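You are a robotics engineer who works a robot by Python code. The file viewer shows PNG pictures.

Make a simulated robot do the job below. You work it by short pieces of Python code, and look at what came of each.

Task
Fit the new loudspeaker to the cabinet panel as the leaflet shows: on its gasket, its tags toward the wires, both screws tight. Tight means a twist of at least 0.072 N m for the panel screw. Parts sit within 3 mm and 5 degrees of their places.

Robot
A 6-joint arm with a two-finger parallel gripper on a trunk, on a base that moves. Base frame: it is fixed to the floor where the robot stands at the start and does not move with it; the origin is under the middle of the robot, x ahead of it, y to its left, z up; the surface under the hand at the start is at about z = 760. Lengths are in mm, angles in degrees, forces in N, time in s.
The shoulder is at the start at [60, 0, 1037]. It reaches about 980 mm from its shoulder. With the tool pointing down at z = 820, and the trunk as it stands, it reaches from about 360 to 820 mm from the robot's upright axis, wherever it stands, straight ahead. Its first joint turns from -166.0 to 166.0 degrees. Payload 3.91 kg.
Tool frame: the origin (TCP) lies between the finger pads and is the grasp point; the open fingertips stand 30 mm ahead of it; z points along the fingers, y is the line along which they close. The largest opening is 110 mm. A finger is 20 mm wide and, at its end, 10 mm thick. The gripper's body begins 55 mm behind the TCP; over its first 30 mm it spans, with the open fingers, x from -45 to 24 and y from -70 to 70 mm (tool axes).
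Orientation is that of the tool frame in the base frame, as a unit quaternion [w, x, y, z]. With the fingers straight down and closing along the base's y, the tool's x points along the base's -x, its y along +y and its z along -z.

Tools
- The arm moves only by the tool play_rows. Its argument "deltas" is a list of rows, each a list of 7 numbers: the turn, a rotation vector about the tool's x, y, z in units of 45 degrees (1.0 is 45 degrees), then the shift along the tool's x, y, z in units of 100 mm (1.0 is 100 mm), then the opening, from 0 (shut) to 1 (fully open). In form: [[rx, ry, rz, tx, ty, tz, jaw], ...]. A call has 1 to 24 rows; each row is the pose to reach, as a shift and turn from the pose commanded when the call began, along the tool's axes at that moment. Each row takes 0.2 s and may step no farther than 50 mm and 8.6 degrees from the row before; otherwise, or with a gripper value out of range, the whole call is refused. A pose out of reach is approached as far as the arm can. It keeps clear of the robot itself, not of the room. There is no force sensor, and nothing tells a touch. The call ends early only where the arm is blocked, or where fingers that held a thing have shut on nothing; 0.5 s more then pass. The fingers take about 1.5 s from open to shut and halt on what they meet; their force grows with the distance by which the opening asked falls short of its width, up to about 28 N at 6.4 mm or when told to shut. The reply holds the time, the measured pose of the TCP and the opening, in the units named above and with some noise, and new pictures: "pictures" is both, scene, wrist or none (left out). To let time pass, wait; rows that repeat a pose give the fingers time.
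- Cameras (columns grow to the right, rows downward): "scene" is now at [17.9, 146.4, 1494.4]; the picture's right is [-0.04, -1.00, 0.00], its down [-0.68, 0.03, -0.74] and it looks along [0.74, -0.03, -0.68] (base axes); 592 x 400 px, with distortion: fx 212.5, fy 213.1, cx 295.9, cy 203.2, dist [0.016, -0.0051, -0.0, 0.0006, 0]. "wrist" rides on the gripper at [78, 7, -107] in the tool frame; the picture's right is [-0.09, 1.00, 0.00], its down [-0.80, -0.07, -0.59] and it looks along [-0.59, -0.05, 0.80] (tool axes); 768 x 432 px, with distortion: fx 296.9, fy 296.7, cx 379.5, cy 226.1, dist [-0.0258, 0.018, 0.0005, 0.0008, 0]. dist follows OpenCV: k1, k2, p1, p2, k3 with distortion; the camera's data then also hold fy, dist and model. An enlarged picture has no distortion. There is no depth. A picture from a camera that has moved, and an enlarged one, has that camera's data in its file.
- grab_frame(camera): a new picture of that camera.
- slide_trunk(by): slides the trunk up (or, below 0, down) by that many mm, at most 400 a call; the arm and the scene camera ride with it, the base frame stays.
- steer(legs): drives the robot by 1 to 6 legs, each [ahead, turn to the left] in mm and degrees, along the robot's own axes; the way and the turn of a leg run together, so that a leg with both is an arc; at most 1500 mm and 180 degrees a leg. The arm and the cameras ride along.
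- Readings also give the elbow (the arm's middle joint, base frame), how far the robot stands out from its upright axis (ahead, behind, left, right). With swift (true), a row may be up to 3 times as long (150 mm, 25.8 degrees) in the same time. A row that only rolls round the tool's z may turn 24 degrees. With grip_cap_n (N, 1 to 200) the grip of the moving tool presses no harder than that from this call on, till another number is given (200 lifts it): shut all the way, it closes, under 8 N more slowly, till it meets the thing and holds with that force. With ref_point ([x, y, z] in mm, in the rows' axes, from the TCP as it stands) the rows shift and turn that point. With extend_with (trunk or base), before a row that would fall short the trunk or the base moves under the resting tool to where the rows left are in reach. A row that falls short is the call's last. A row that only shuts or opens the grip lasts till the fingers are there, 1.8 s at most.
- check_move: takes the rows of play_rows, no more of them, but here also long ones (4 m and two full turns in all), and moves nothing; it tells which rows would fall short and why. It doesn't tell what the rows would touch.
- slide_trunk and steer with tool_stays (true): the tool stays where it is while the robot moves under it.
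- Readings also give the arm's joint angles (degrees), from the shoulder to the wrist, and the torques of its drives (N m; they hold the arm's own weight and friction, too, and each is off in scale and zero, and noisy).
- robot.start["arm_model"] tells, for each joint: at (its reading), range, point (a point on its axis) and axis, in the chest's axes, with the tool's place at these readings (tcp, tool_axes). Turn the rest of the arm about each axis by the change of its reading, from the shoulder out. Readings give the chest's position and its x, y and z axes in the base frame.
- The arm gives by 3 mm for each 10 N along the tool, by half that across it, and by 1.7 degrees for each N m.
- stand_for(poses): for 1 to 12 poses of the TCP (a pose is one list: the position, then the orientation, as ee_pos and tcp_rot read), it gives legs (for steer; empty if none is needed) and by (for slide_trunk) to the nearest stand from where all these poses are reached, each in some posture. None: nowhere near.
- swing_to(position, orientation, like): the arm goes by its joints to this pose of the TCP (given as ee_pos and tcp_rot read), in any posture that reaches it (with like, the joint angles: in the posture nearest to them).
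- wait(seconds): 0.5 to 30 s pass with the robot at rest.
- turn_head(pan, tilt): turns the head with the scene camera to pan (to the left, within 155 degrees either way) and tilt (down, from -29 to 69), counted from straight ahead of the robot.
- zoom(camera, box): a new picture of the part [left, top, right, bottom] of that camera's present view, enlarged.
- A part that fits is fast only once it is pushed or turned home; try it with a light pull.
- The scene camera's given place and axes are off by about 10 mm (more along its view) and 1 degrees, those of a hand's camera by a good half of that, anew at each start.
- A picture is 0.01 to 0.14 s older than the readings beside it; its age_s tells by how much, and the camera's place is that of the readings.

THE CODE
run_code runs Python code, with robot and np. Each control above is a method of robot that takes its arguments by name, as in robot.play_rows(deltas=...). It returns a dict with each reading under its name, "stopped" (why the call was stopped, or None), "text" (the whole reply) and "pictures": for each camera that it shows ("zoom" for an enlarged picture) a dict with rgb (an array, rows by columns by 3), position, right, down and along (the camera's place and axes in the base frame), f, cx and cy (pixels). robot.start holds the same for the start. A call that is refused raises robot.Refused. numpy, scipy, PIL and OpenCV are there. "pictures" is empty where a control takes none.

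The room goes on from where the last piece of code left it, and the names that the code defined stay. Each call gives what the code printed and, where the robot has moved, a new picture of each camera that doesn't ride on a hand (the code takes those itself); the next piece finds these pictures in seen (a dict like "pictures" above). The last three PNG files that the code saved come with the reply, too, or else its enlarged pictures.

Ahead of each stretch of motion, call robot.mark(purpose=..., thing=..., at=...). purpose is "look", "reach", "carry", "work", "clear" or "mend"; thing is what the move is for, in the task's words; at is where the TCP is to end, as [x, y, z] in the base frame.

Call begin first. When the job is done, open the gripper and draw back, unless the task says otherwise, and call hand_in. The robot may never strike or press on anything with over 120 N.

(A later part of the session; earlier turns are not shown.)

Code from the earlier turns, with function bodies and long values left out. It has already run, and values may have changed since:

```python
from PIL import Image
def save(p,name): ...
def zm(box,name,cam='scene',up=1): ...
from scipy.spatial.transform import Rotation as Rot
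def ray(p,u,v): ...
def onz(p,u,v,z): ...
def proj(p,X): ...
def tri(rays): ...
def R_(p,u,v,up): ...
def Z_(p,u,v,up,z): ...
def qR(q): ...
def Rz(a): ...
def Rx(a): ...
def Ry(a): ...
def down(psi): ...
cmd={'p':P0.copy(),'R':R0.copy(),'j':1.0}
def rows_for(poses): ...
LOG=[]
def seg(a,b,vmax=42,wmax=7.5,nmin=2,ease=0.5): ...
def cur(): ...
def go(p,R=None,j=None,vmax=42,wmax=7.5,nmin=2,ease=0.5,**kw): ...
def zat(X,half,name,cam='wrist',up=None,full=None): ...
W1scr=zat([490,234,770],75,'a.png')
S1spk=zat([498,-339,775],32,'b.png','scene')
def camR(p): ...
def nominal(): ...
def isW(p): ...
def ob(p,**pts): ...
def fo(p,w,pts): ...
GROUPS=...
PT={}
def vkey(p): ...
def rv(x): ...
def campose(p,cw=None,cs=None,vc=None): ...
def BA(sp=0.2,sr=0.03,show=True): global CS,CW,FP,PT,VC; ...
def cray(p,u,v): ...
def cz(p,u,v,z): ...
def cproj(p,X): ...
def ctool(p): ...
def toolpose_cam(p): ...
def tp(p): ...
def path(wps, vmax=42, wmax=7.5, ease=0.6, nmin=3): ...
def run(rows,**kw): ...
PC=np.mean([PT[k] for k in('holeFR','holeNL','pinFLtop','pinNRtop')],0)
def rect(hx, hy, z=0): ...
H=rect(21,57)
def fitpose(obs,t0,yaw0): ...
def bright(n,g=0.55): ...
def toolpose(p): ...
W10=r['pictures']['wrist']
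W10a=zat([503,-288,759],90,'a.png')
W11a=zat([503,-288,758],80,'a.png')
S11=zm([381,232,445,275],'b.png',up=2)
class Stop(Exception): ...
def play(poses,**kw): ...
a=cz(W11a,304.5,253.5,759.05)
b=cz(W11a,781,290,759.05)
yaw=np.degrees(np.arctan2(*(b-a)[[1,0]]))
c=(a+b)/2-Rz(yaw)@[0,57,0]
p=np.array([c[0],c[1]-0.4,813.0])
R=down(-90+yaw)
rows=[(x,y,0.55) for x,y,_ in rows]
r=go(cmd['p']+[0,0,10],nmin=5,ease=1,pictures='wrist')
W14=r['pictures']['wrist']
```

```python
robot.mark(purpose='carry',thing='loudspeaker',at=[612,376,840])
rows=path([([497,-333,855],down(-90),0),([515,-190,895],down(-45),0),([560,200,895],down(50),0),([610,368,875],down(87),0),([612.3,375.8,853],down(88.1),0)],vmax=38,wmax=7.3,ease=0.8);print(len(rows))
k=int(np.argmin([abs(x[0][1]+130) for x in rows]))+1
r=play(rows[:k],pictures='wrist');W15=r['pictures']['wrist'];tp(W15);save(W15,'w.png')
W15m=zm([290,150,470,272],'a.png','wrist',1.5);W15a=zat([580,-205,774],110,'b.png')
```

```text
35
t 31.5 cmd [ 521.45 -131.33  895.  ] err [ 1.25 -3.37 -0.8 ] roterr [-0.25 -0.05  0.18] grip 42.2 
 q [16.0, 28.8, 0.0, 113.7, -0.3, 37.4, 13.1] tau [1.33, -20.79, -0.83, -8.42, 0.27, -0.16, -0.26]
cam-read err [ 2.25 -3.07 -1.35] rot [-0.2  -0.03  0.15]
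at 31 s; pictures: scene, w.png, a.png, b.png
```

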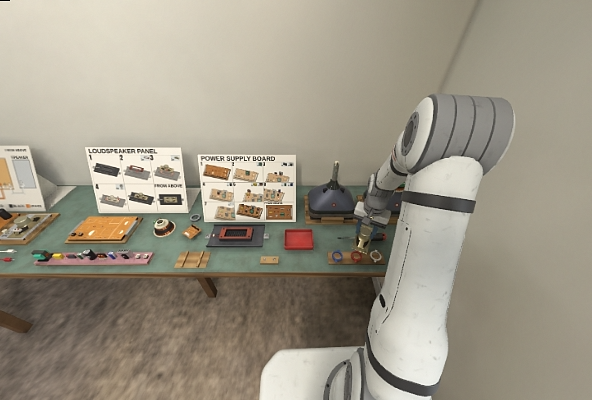

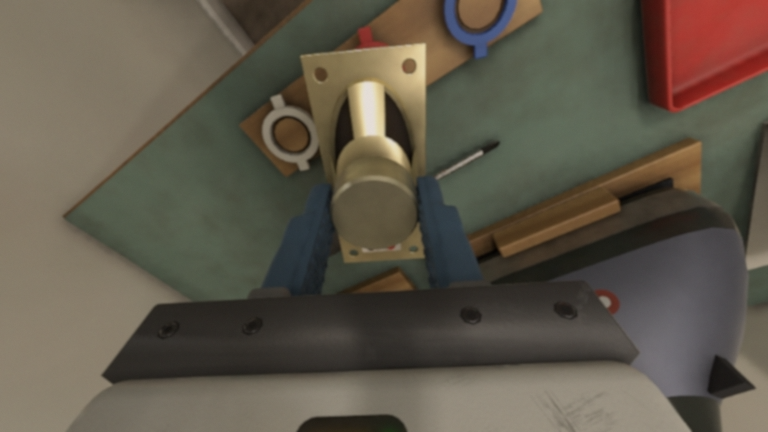

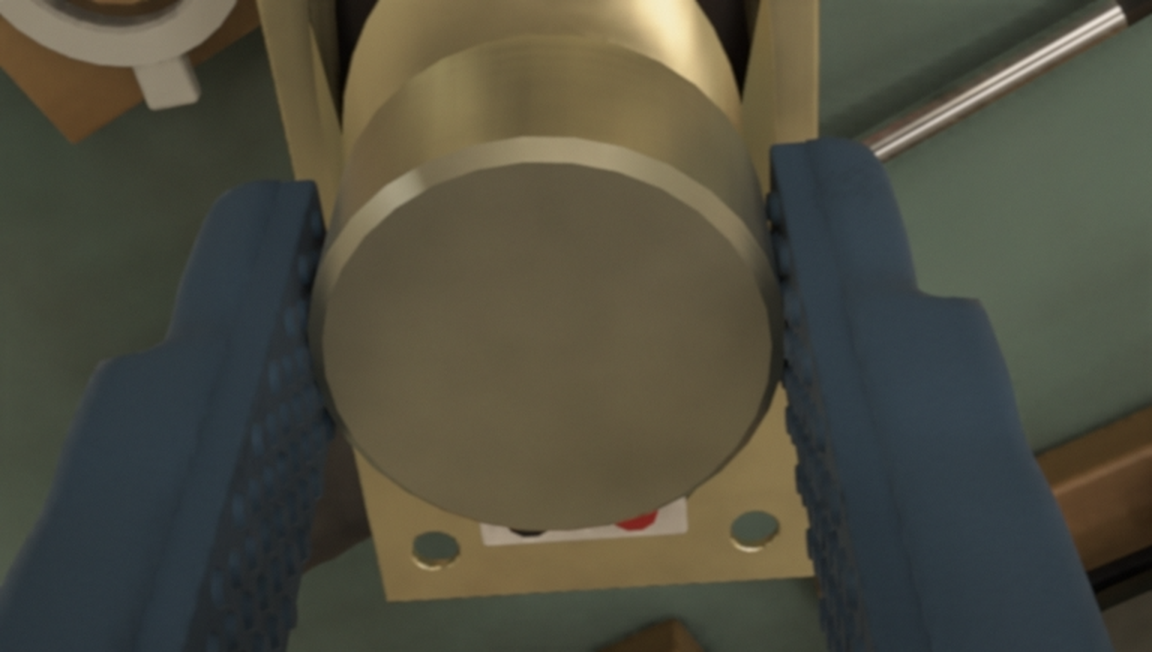

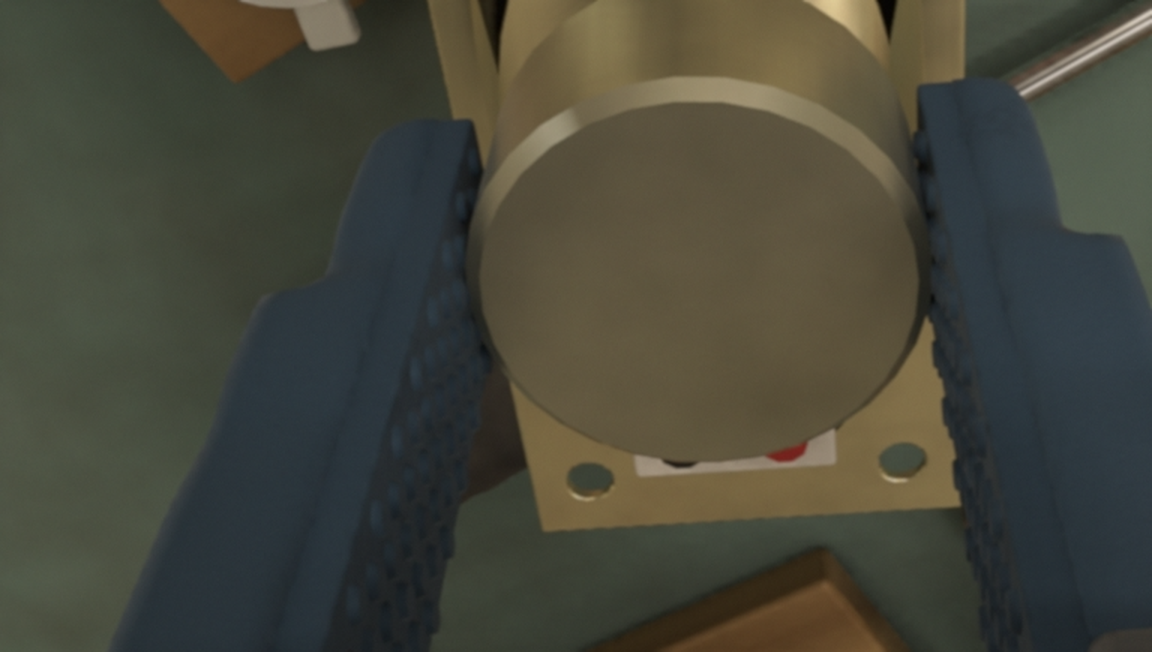

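```python
W15t=zm([410,120,538,192],'d.png','wrist',1.5)
cmd['p']=cmd['p']+[0.3,-1.5,0]
r=run(rows[k:],pictures='wrist');W16=r['pictures']['wrist'];tp(W16)
W16a=zm([280,30,450,126],'a.png','wrist',1.5);W16b=zm([320,210,450,283],'b.png','wrist',1.5);S16=zat([PC[0],PC[1],800],28,'c.png','scene')
bright('a.png',.7);bright('b.png',.8);print(W16['position'],W16a['position'])
```

```text
t 35.9 cmd [612.3 375.8 853. ] err [ 1.3 -0.6  0.1] roterr [-0.24  0.09 -0.04] grip 42.2 
 q [-34.2, 54.0, 0.0, 71.4, -0.2, 54.8, -53.7] tau [1.75, -28.98, -0.93, -10.82, 0.21, -0.2, -0.29]
cam-read err [0.69 0.69 1.7 ] rot [-0.26  0.06 -0.08]
[603.8 299.1 961.6] [603.8 299.1 961.6]
at 36 s; pictures: scene, c.png, a.png, b.png
```

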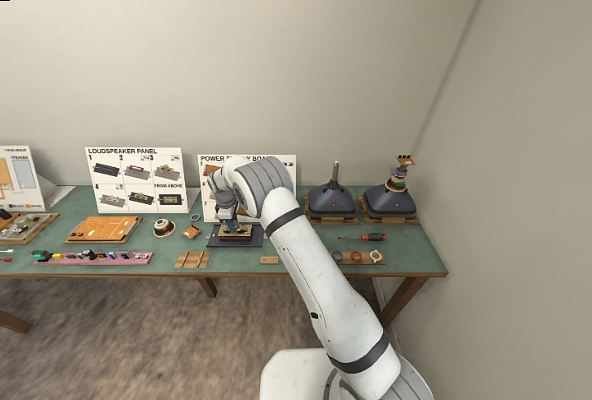

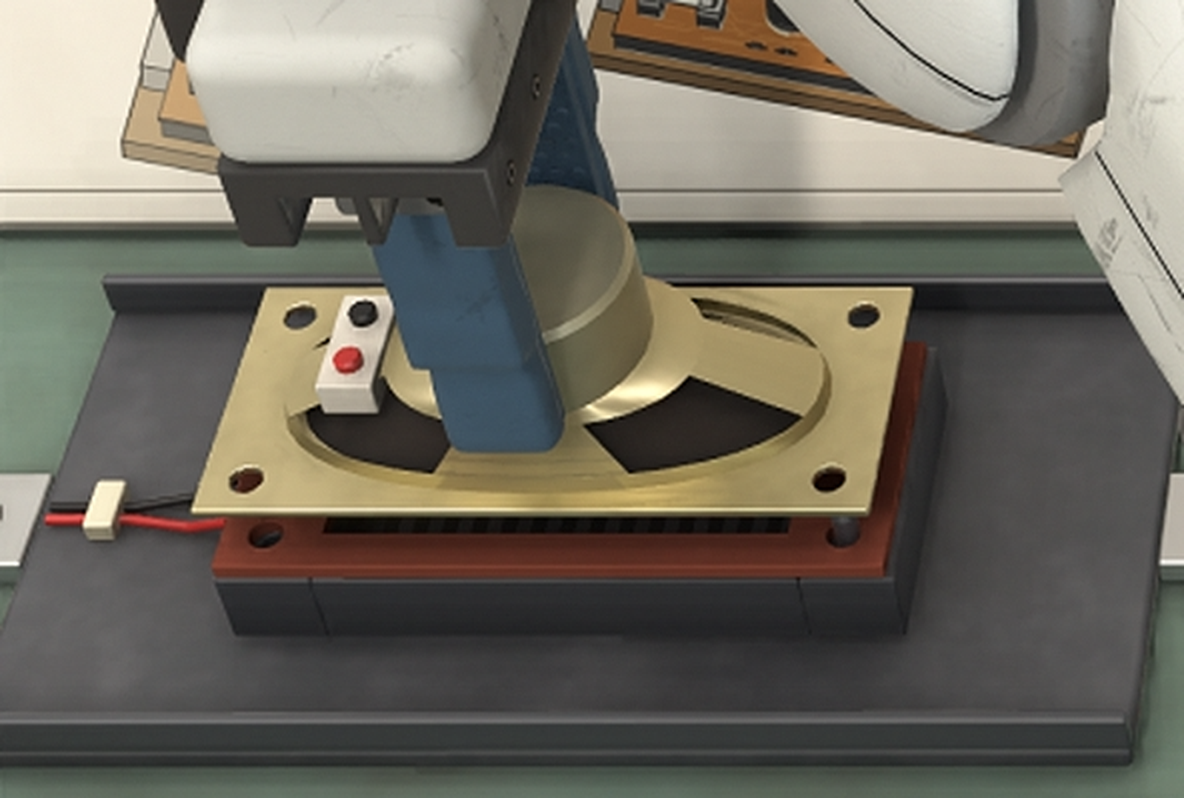

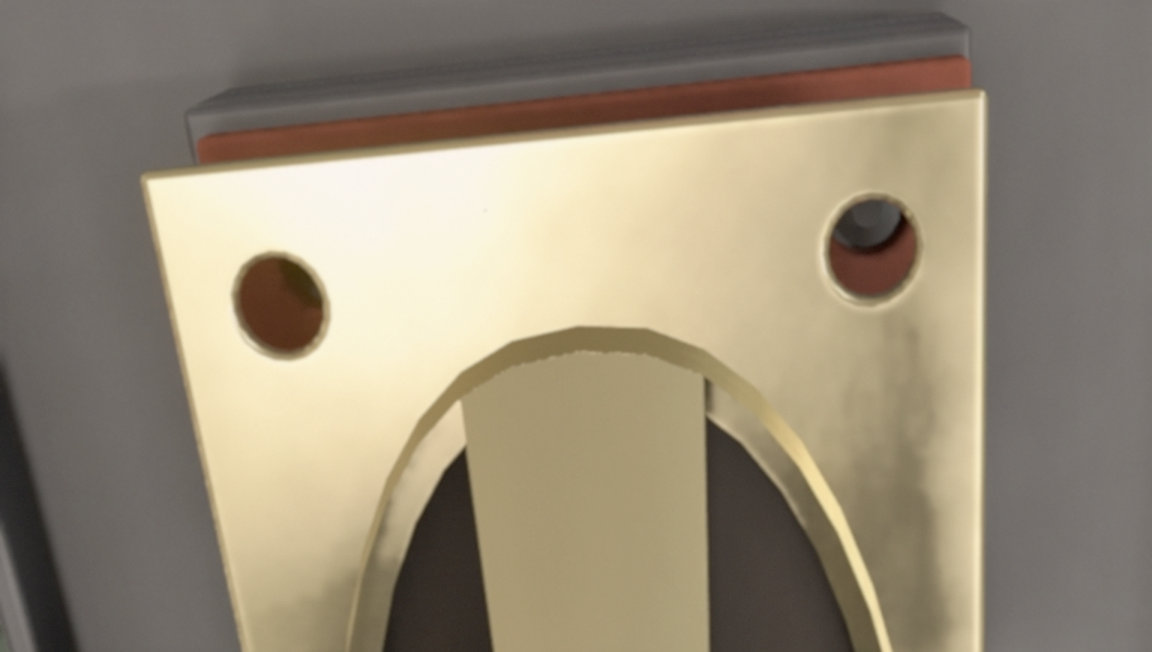

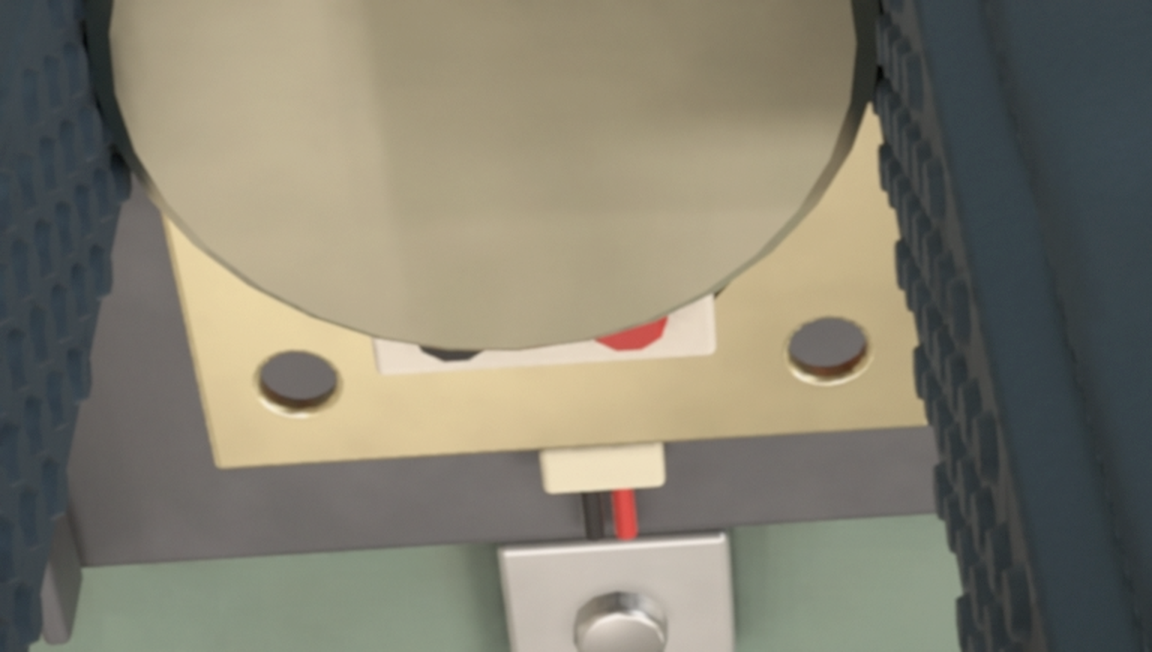

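```python
ts,Rs=fitpose([(W16a,H['FR'],(280.5,305)),(W16a,H['NR'],(872,249.5)),(W16b,H['FL'],(298,383)),(W16b,H['NL'],(828,350.5))],[613,375,802],-1.9)
print('pin',cz(W16a,864,217,793.7),'hole',ts+Rs@H['NR'],'map',PT['pinNRtop'])
a=cz(W16a,186,117,783);b=cz(W16a,968,30,783);print(a,b,PT['boxFR'],PT['boxNR'],np.degrees(np.arctan2(*(a-b)[[1,0]])))
a=cz(W16a,141,177,ts[2]);b=cz(W16a,986,91,ts[2]);print(a,b,np.degrees(np.arctan2(*(a-b)[[1,0]])))
for k,uv,m in [('NL',(246,479),'holeNL'),('NR',(829,478),'pinNRtop'),('FR',(863,315),'holeFR'),('FL',(300,316),'pinFLtop')]:
    X=ts+Rs@H[k];print(k,'scene',cz(S16,*uv,X[2])-PT[m],'wrist',X-PT[m])
print(cz(S16,265,533.5,787)-PT['g2NL'])
```

```text
pose [613.25 375.79 802.46] rx,ry,yaw [-0.08  0.17 -2.09] rms px 0.31
pin [590.05 318.76 793.7 ] hole [590.19 319.59 802.61] map [589.63 318.42 793.72]
[640.15 307.23 783.  ] [580.88 308.92 783.  ] [639.96 307.21 783.07] [580.7  308.98 783.02] -1.6315822501662267
[639.8  309.1  802.46] [581.98 311.13 802.46] -2.0069274644344963
NL scene [ 0.9   1.33 19.34] wrist [ 1.09  1.3  19.34]
NR scene [0.78 1.31 8.88] wrist [0.56 1.17 8.88]
FR scene [ 0.83  0.94 19.42] wrist [ 0.48  0.77 19.42]
FL scene [0.93 1.2  8.49] wrist [1.04 1.18 8.49]
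[0.03 0.13 0.17]
at 36 s; pictures: none, as the robot has not moved
```

```python
p=cmd['p']+[-0.5,-0.8,0];R=Rx(0.1)@down(88.35)
r=play([(p+[0,0,-d],R,0) for d in (2,5,7.5,10,12.5,14,14.8)],pictures='wrist');W17=r['pictures']['wrist'];tp(W17)
W17a=zm([280,30,450,126],'a.png','wrist',1.5);W17b=zm([320,210,450,283],'b.png','wrist',1.5);S17=zat([PC[0],PC[1],800],28,'c.png','scene')
bright('a.png',.7);bright('b.png',.8)
```

```text
t 37.3 cmd [611.8 375.  838.2] err [0.  0.6 1.7] roterr [-0.26  0.   -0.29] grip 42.2 
 q [-34.2, 55.0, 0.0, 71.7, -0.2, 53.4, -53.7] tau [1.32, -27.35, -0.8, -9.51, 0.43, -0.35, -0.22]
cam-read err [0.21 1.32 3.01] rot [-0.29 -0.01 -0.33]
at 37 s; pictures: scene, c.png, a.png, b.png
```

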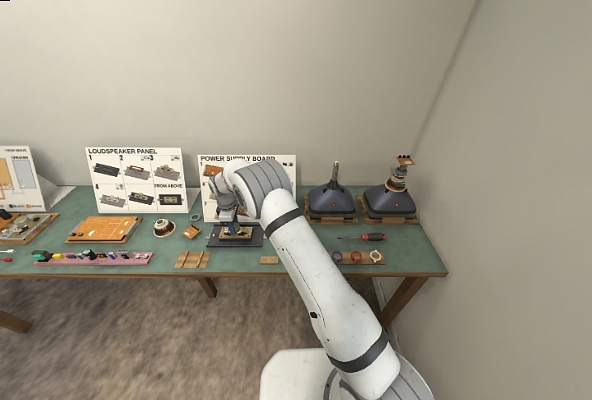

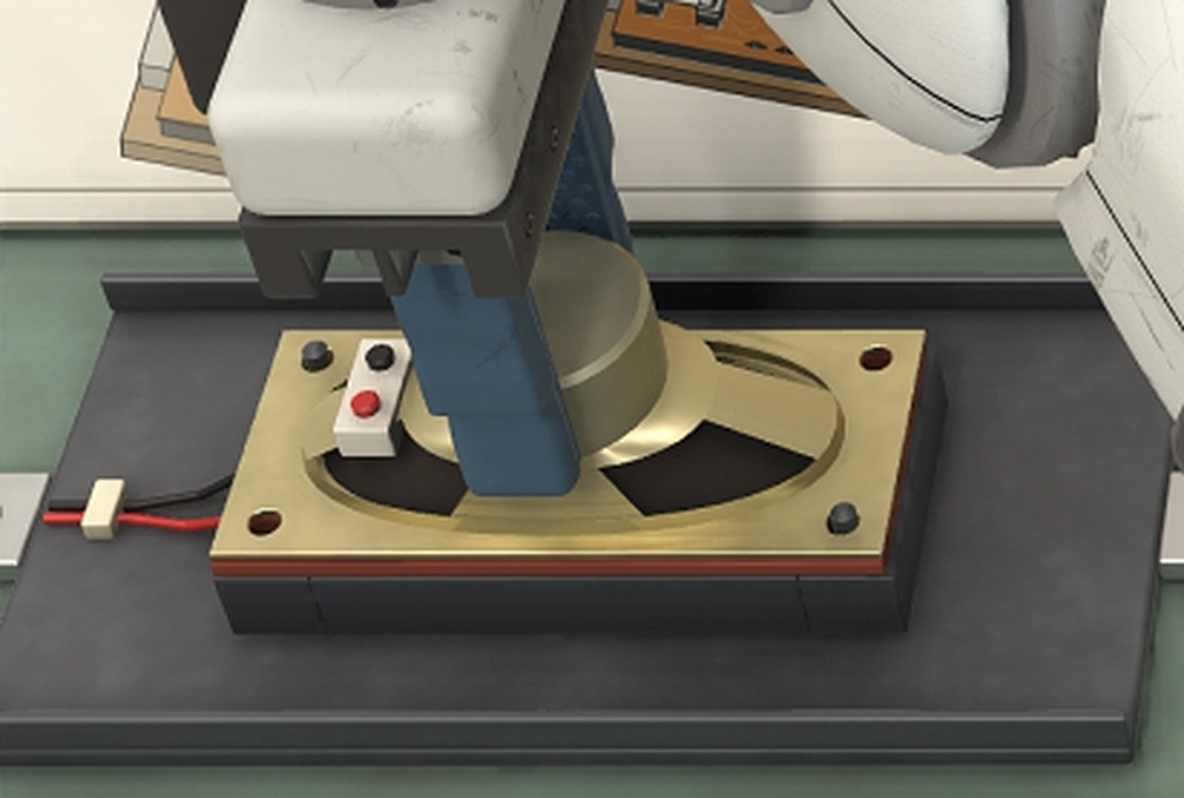

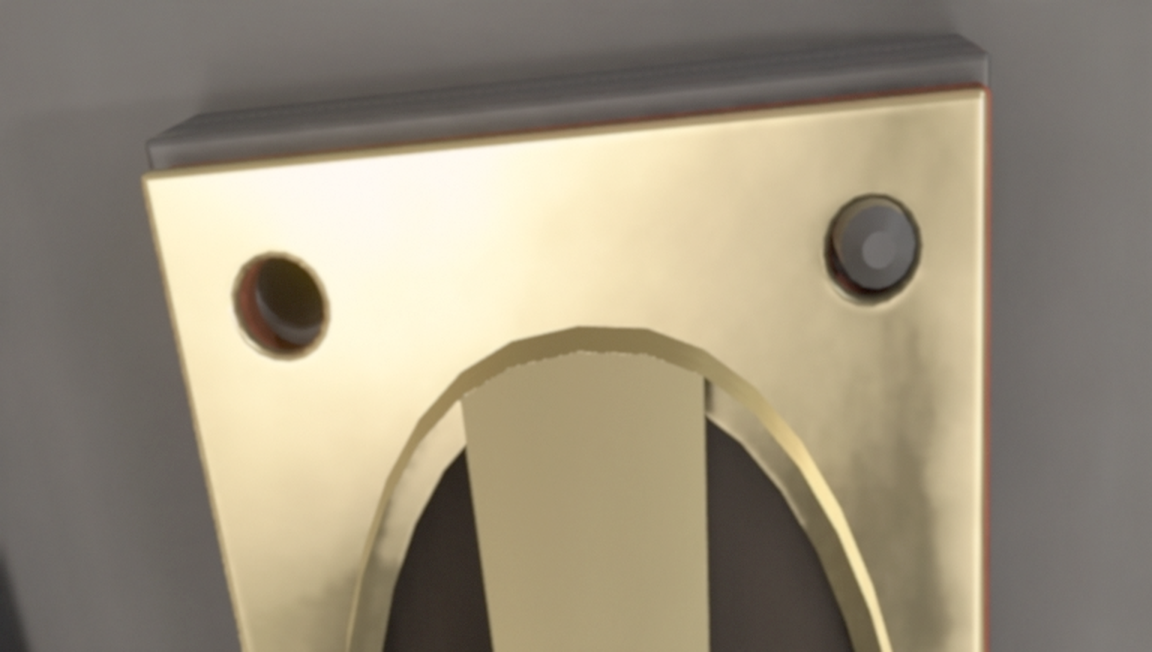

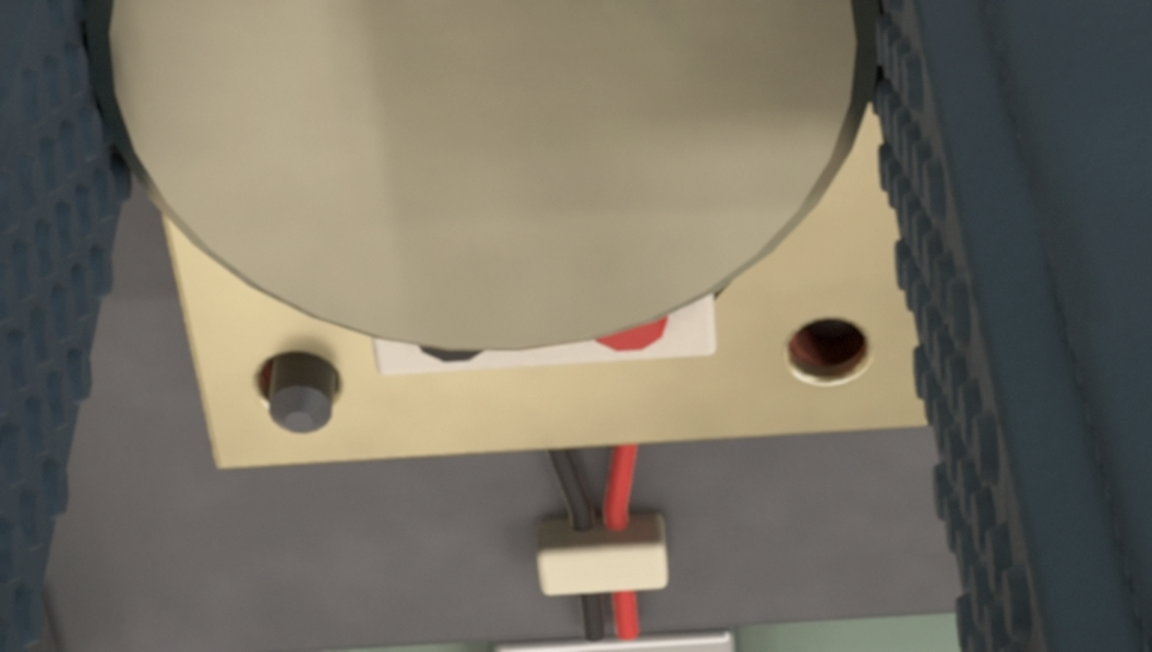

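```python
robot.mark(purpose='work',thing='loudspeaker',at=[611.5,374.8,837])
r=go(cmd['p']+[-0.3,-0.2,-2],pictures='wrist');W18=r['pictures']['wrist'];tp(W18)
W18a=zm([280,30,450,126],'a.png','wrist',1.5);W18b=zm([320,210,450,283],'b.png','wrist',1.5);S18=zat([PC[0],PC[1],800],28,'c.png','scene')
bright('a.png',.7);bright('b.png',.8)
```

```text
t 38.0 cmd [611.5 374.8 836.2] err [0.3 0.6 3.5] roterr [ 0.06 -0.   -0.29] grip 42.2 
 q [-34.2, 54.9, 0.0, 71.9, 0.0, 53.2, -53.9] tau [0.43, -23.75, -0.93, -7.2, 0.51, -0.02, -0.27]
cam-read err [ 0.44 -0.33  3.78] rot [-0.17 -0.07 -0.19]
at 38 s; pictures: scene, c.png, a.png, b.png
```

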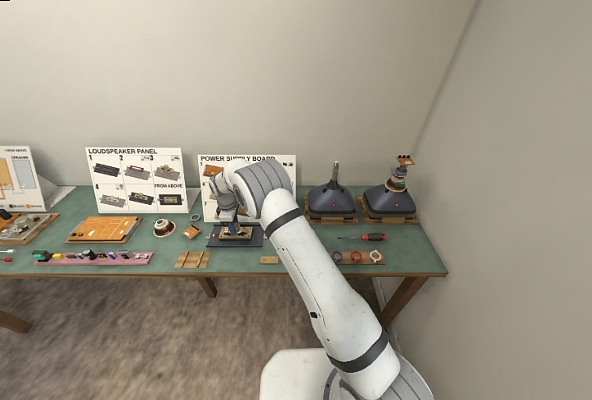

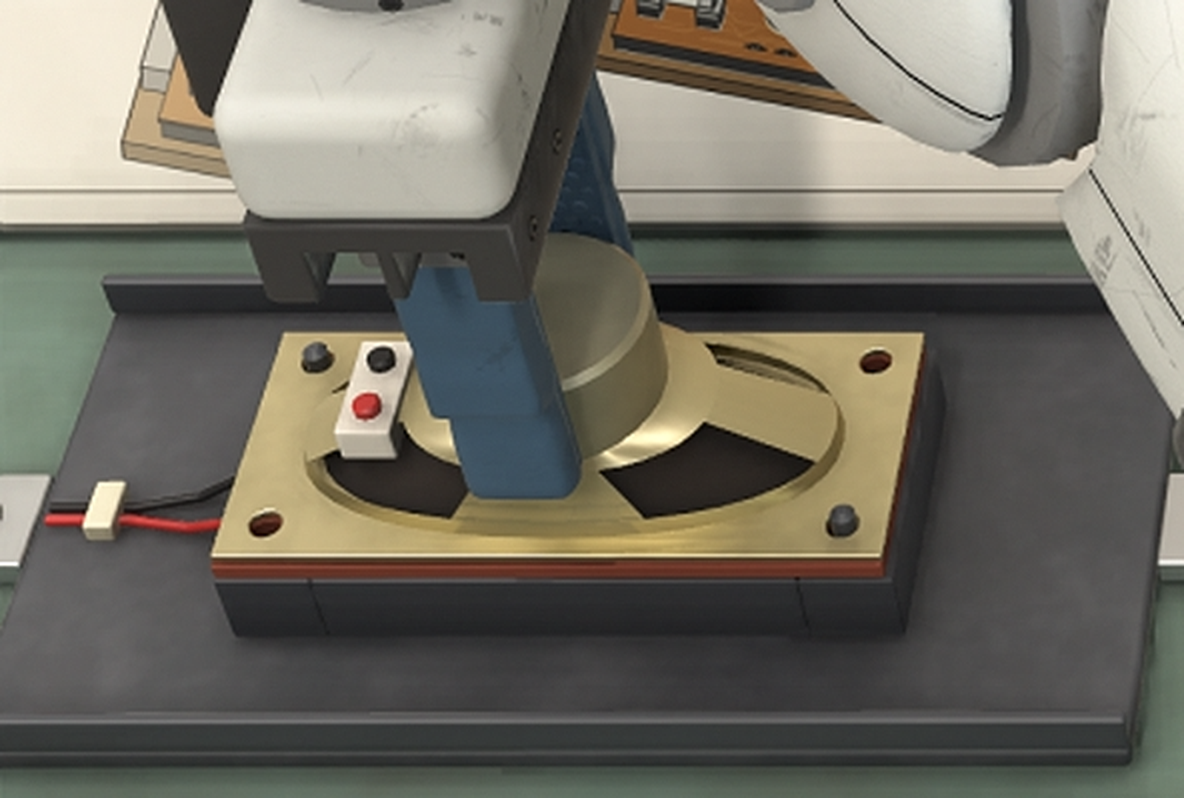

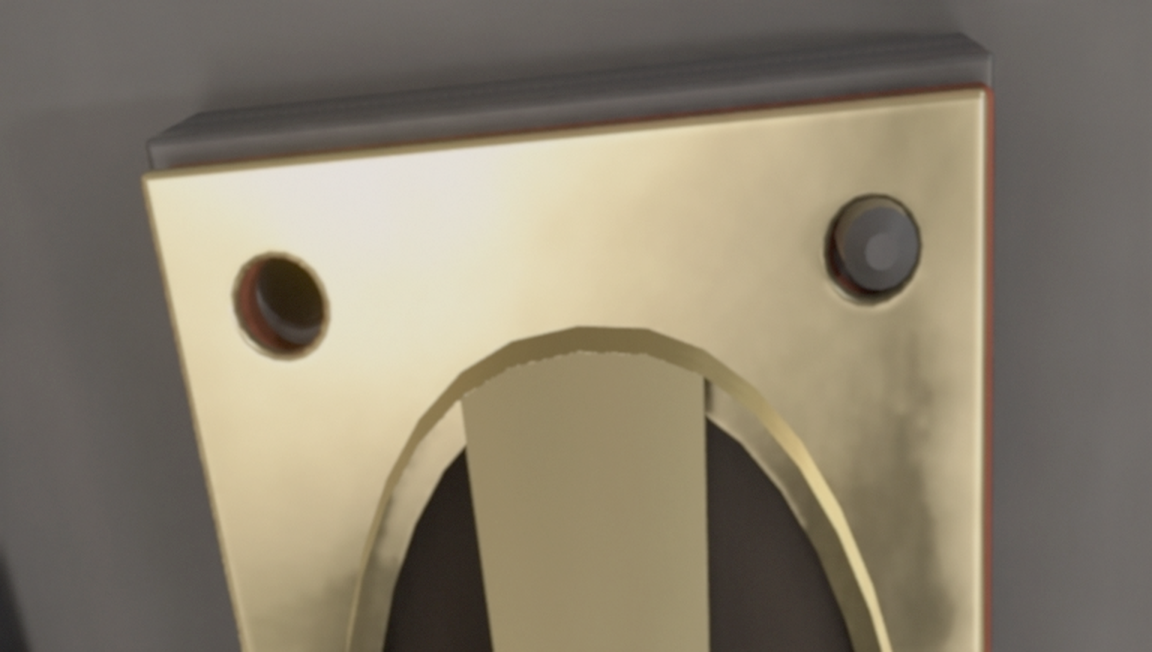

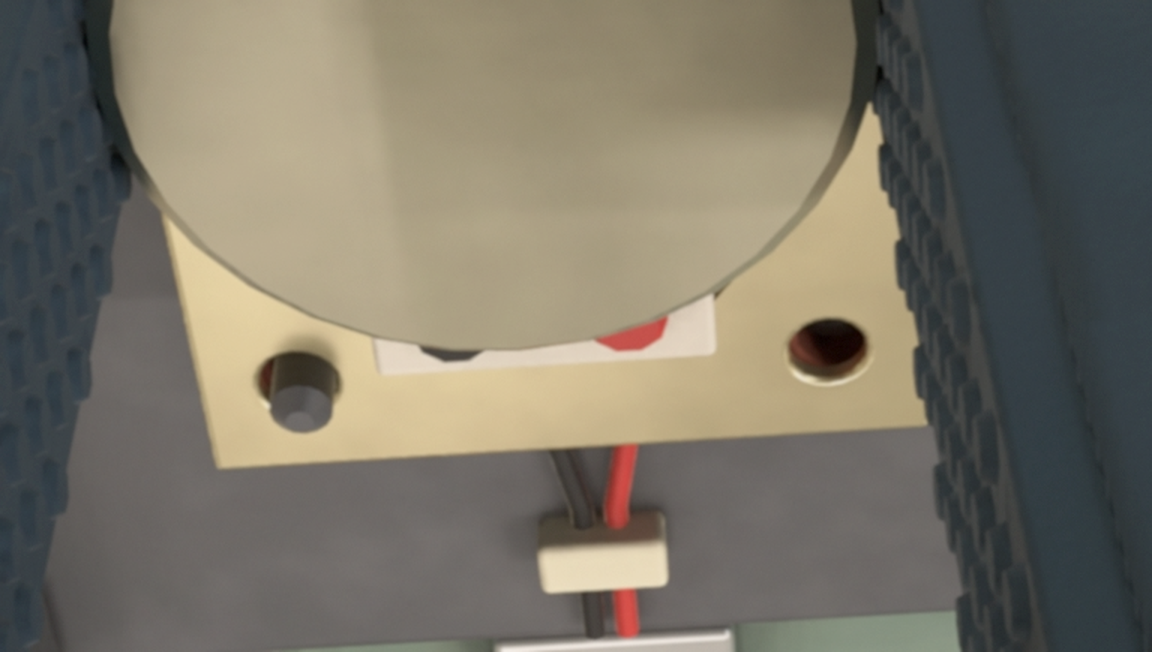

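```python
robot.mark(purpose='clear',thing='loudspeaker',at=[610,374,876])
p=cmd['p'].copy();R=cmd['R']
r=play([(p+[0,0,3],R,0),(p+[0,0,3],R,0.5),(p+[0,0,10],R,0.5),(p+[0,0,26],R,0.5),(p+[-1,-1,40],R,0.5)],pictures='wrist')
W19=r['pictures']['wrist'];tp(W19)
W19a=zat([611,328,789],80,'a.png');W19b=zat([615,420,795],64,'b.png');S19=zat([PC[0],PC[1],800],24,'c.png','scene')
```

```text
t 39.7 cmd [610.5 373.8 876.2] err [ 0.3  1.1 -1.5] roterr [-0.1   0.   -0.29] grip 55.1 
 q [-34.2, 51.8, 0.0, 71.9, 0.0, 56.2, -53.9] tau [1.46, -27.83, -0.81, -10.47, 0.18, -0.03, -0.27]
cam-read err [1.55 1.31 0.05] rot [-0.04 -0.01 -0.2 ]
at 40 s; pictures: scene, a.png, b.png, c.png
```

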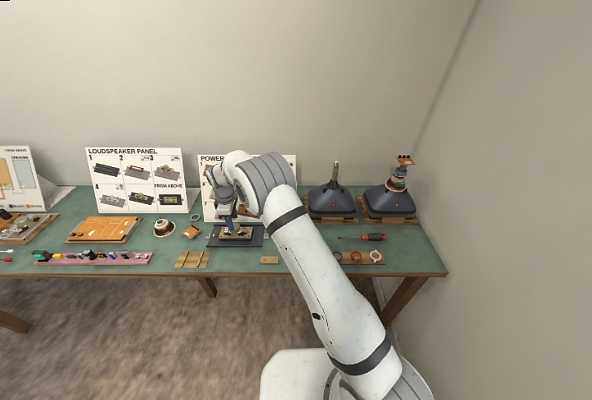

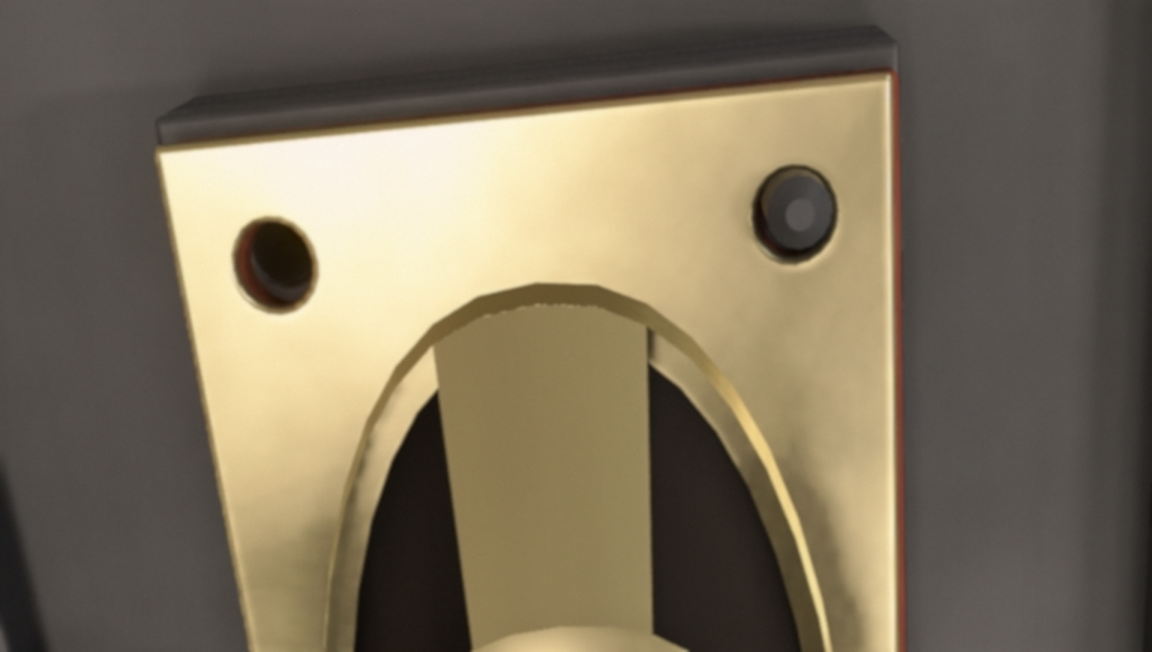

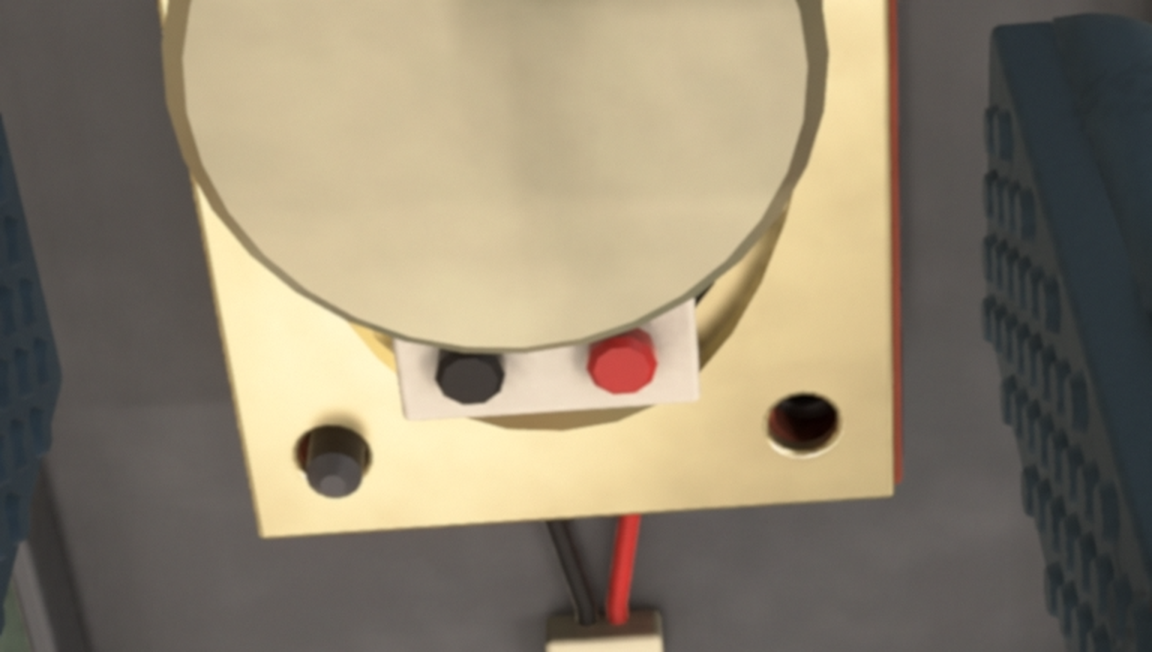

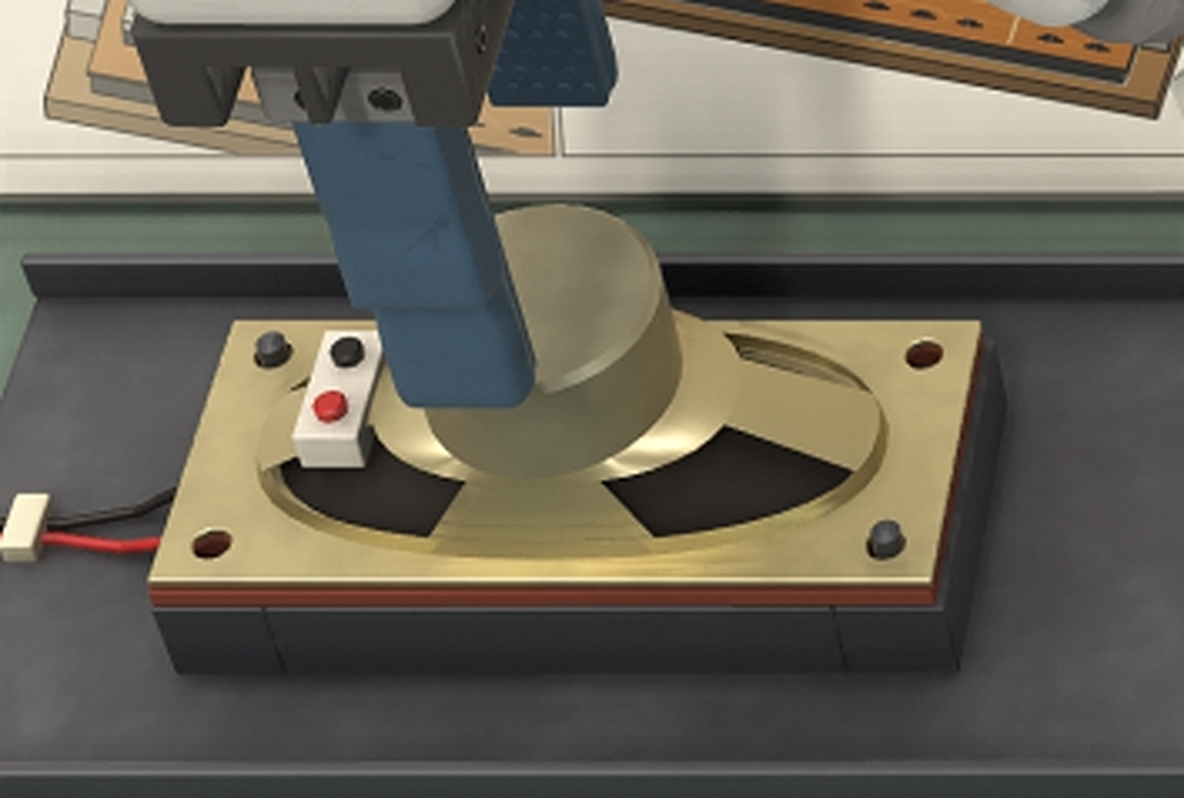

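```python
ob(W19a,sFR=(275,264.5),scFR=(155,151),scNR=(892,73),pinNRtop=(800,215))
ob(W19b,sNL=(804,425),scFL=(261,538),scNL=(893,495),tbNL=(700,400),tbFL=(405,420))
ob(S19,sFR=(924,353.5),sNL=(211,543),scFR=(981,321),scNR=(933,580),scFL=(233,322),scNL=(149,579),tbNL=(292,437),tbFL=(324,331))
GROUPS.append(['sFR','sNL','scFR','scNR','scFL','scNL'])
BA(0.4,0.06,False)
for k in ['sFR','sNL','scFR','scNR','scFL','scNL','tbNL','tbFL','holeFR','holeNL','scrL','scrR','blkFL']:print(k,PT[k])
print('rim',[cz(W19a,u,v,789.5) for u,v in[(565,283),(480,297),(428,330),(395,385)]])
print('head',np.linalg.norm(cz(W1scr,631,390,773)-cz(W1scr,719,390,773)))
cmd['R']=Rz(-0.2)@Rx(-0.1)@cmd['R']
s=PT['scrL']
robot.mark(purpose='reach',thing='first screw',at=[float(s[0]),float(s[1]),801])
r=run(path([([540,300,872],down(10),0.33),([s[0],s[1],828],down(-45),0.22)],ease=0.5),pictures='wrist')
W20=r['pictures']['wrist'];tp(W20);save(W20,'w.png')
W20a=zat(s+[0,0,5],80,'a.png');S20=zat(s+[0,-10,5],18,'c.png','scene')
```

```text
chi2 173.05890149114438 dof 174 
CW [ 2.32  3.48  1.64  0.32 -0.12 -0.03] +- [0.39 0.2  0.49 0.06 0.07 0.05] 
CS [ 7.07  0.45  0.02 -0.33  0.25 -0.  ] FP [0.12 0.67]
[ 425.1  -62.4 1123.4] [-0.28  0.33  0.23  0.06  0.04 -0.08]
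[ 453.2  250.1 1038.2] [ 0.54  0.37 -0.7  -0.09 -0.08 -0.04]
[491.6 446.  965.8] [ 0.33 -0.25 -0.72  0.01  0.03  0.05]
[494.  451.1 906.6] [-1.04  0.42  0.66  0.05  0.03  0.03]
[ 512.8 -261.7  973.2] [ 0.15 -0.19  0.09  0.   -0.01  0.03]
[602.1 298.1 958. ] [ 0.02  0.03 -0.46 -0.    0.02 -0.03]
[602.9 297.1 982.7] [ 0.25 -0.72  0.88 -0.   -0.01  0.01]
outlier boxNL [ 453.2  250.1 1038.2] [0.68 2.8 ]
fing [-0.01  0.42 -0.44  0.04 -0.21 -0.16  0.08  0.05 -0.02 -0.08  0.15  1.06
 -0.67 -0.25 -0.06 -1.06]
sFR [631.66 317.58 789.14]
sNL [593.63 433.02 789.14]
scFR [639.23 308.68 789.12]
scNR [581.66 310.43 789.14]
scFL [643.61 439.95 789.1 ]
scNL [586.17 441.72 789.15]
tbNL [602.21 417.37 806.09]
tbFL [626.08 416.96 805.5 ]
holeFR [631.54 317.36 783.16]
holeNL [593.07 432.2  783.19]
scrL [488.25 246.75 775.05]
scrR [487.22 210.89 775.06]
blkFL [503.51 263.32 766.83]
rim [array([608.57, 321.66, 789.5 ]), array([615.56, 321.83, 789.5 ]), array([620.19, 323.7 , 789.5 ]), array([623.64, 327.43, 789.5 ])]
head 8.873567229136905
t 44.3 cmd [488.25 246.75 828.  ] err [ 2.05  0.45 -1.3 ] roterr [ 0.21 -0.09 -0.18] grip 24.2 
 q [-29.7, 37.5, 0.0, 111.8, 0.3, 30.6, 74.4] tau [1.4, -21.81, -1.02, -8.06, 0.18, -0.04, -0.28]
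cam-read err [ 2.88 -1.18 -0.94] rot [ 0.22  0.08 -0.01]
at 44 s; pictures: scene, w.png, a.png, c.png
```

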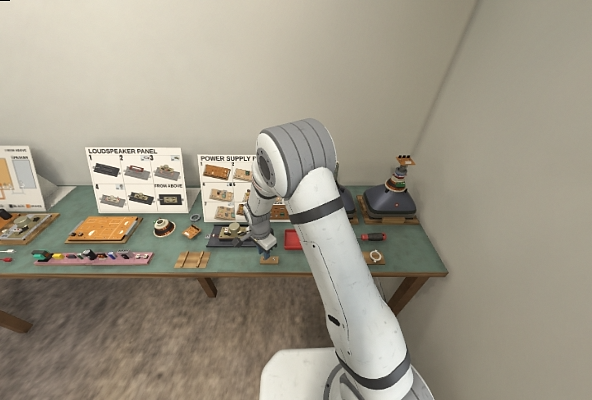

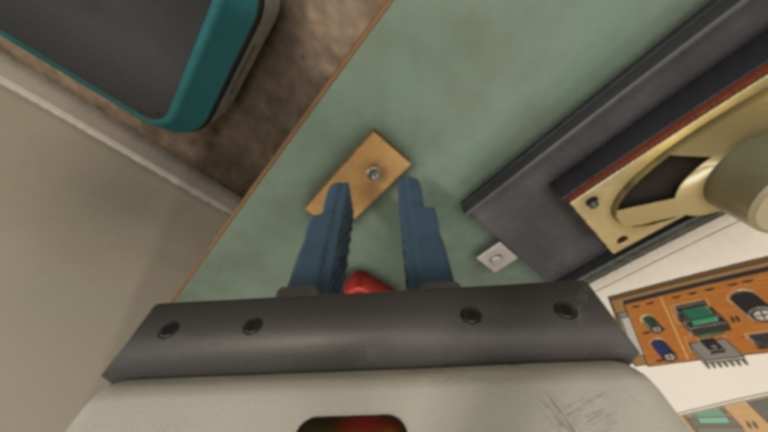

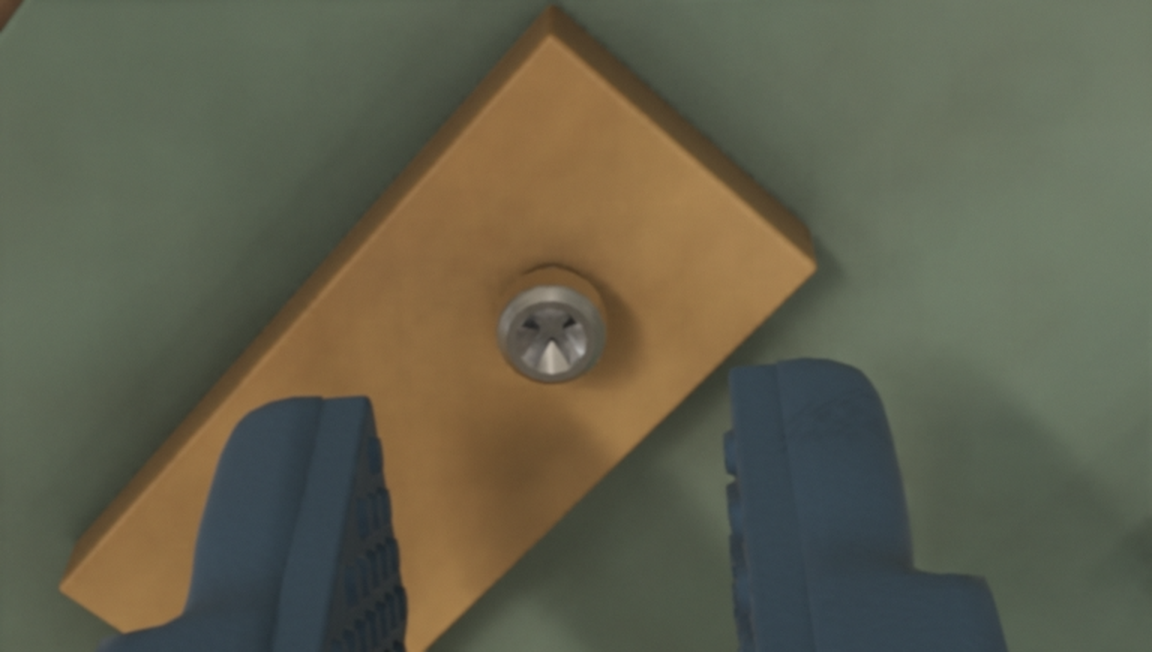

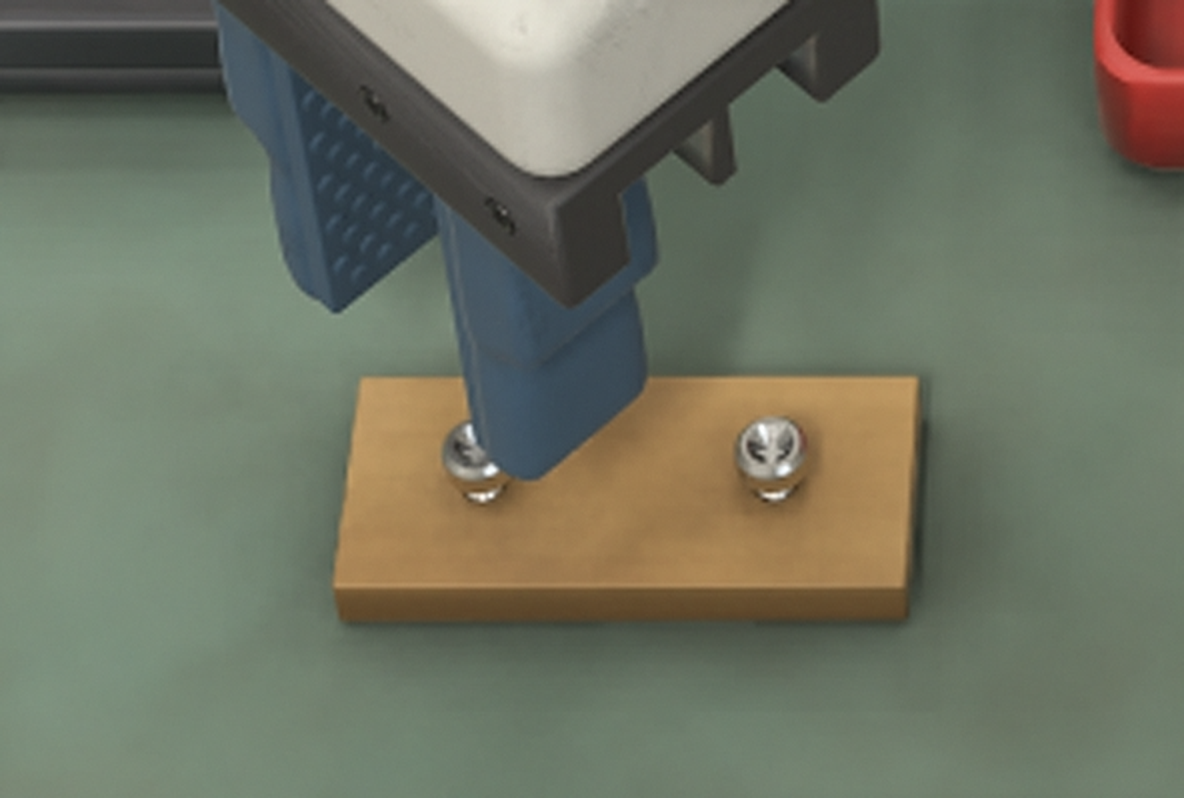

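```python
ob(W20a,scrL=(552,338.5),blkNL=(549,37),blkFL=(818,266),blkNR=(58,588))
BA(0.45,0.07,False)
t,R=ctool(W20);s=PT['scrL'];print(t,s,'off',t-cmd['p'])
cmd['p']=cmd['p']+[0.9,0.2,0]
r=go([s[0],s[1],801.0],down(-45),0.17,vmax=10,ease=1,pictures='wrist')
W21=r['pictures']['wrist'];tp(W21)
BOXF=[311,160,439,232]
W21a=zm(BOXF,'a.png','wrist',1.5);S21=zat(s+[0,-10,5],18,'c.png','scene')
```

```text
chi2 174.4795349459877 dof 182 
CW [ 2.36  3.44  1.75  0.33 -0.15 -0.05] +- [0.31 0.2  0.4  0.06 0.07 0.05] 
CS [ 6.71  0.5  -0.2  -0.33  0.22 -0.  ] FP [0.11 0.64]
[ 425.1  -62.4 1123.4] [-0.33  0.36  0.22  0.06  0.05 -0.1 ]
[440.7 305.1 933.9] [-0.25 -0.17  0.3  -0.02  0.01  0.03]
[ 453.2  250.1 1038.2] [ 0.53  0.41 -0.81 -0.09 -0.08 -0.05]
[491.6 446.  965.8] [ 0.37 -0.23 -0.79  0.01  0.04  0.06]
[494.  451.1 906.6] [-1.    0.47  0.57  0.06  0.04  0.03]
[ 512.8 -261.7  973.2] [ 0.24 -0.16  0.11  0.   -0.01  0.03]
[602.1 298.1 958. ] [ 0.11  0.05 -0.52 -0.    0.02 -0.03]
[602.9 297.1 982.7] [ 0.31 -0.73  0.91 -0.   -0.01  0.01]
outlier boxNL [ 453.2  250.1 1038.2] [0.64 2.79]
fing [ 0.06  0.34 -0.38 -0.04 -0.08 -0.08  0.17  0.13  0.09 -0.15  0.24  1.
 -0.57 -0.18  0.   -1.  ]
[490.47 246.21 827.18] [488.4  246.92 774.71] off [ 2.22 -0.54 -0.82]
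t 45.5 cmd [488.4  246.92 801.  ] err [ 0.7  -0.92  1.  ] roterr [0.15 0.06 0.08] grip 19.7 
 q [-29.9, 40.5, 0.0, 111.8, 0.3, 27.7, 74.6] tau [1.11, -21.89, -0.96, -7.18, 0.23, -0.21, -0.21]
cam-read err [ 0.58 -1.56  0.97] rot [ 0.08  0.13 -0.07]
at 45 s; pictures: scene, a.png, c.png
```

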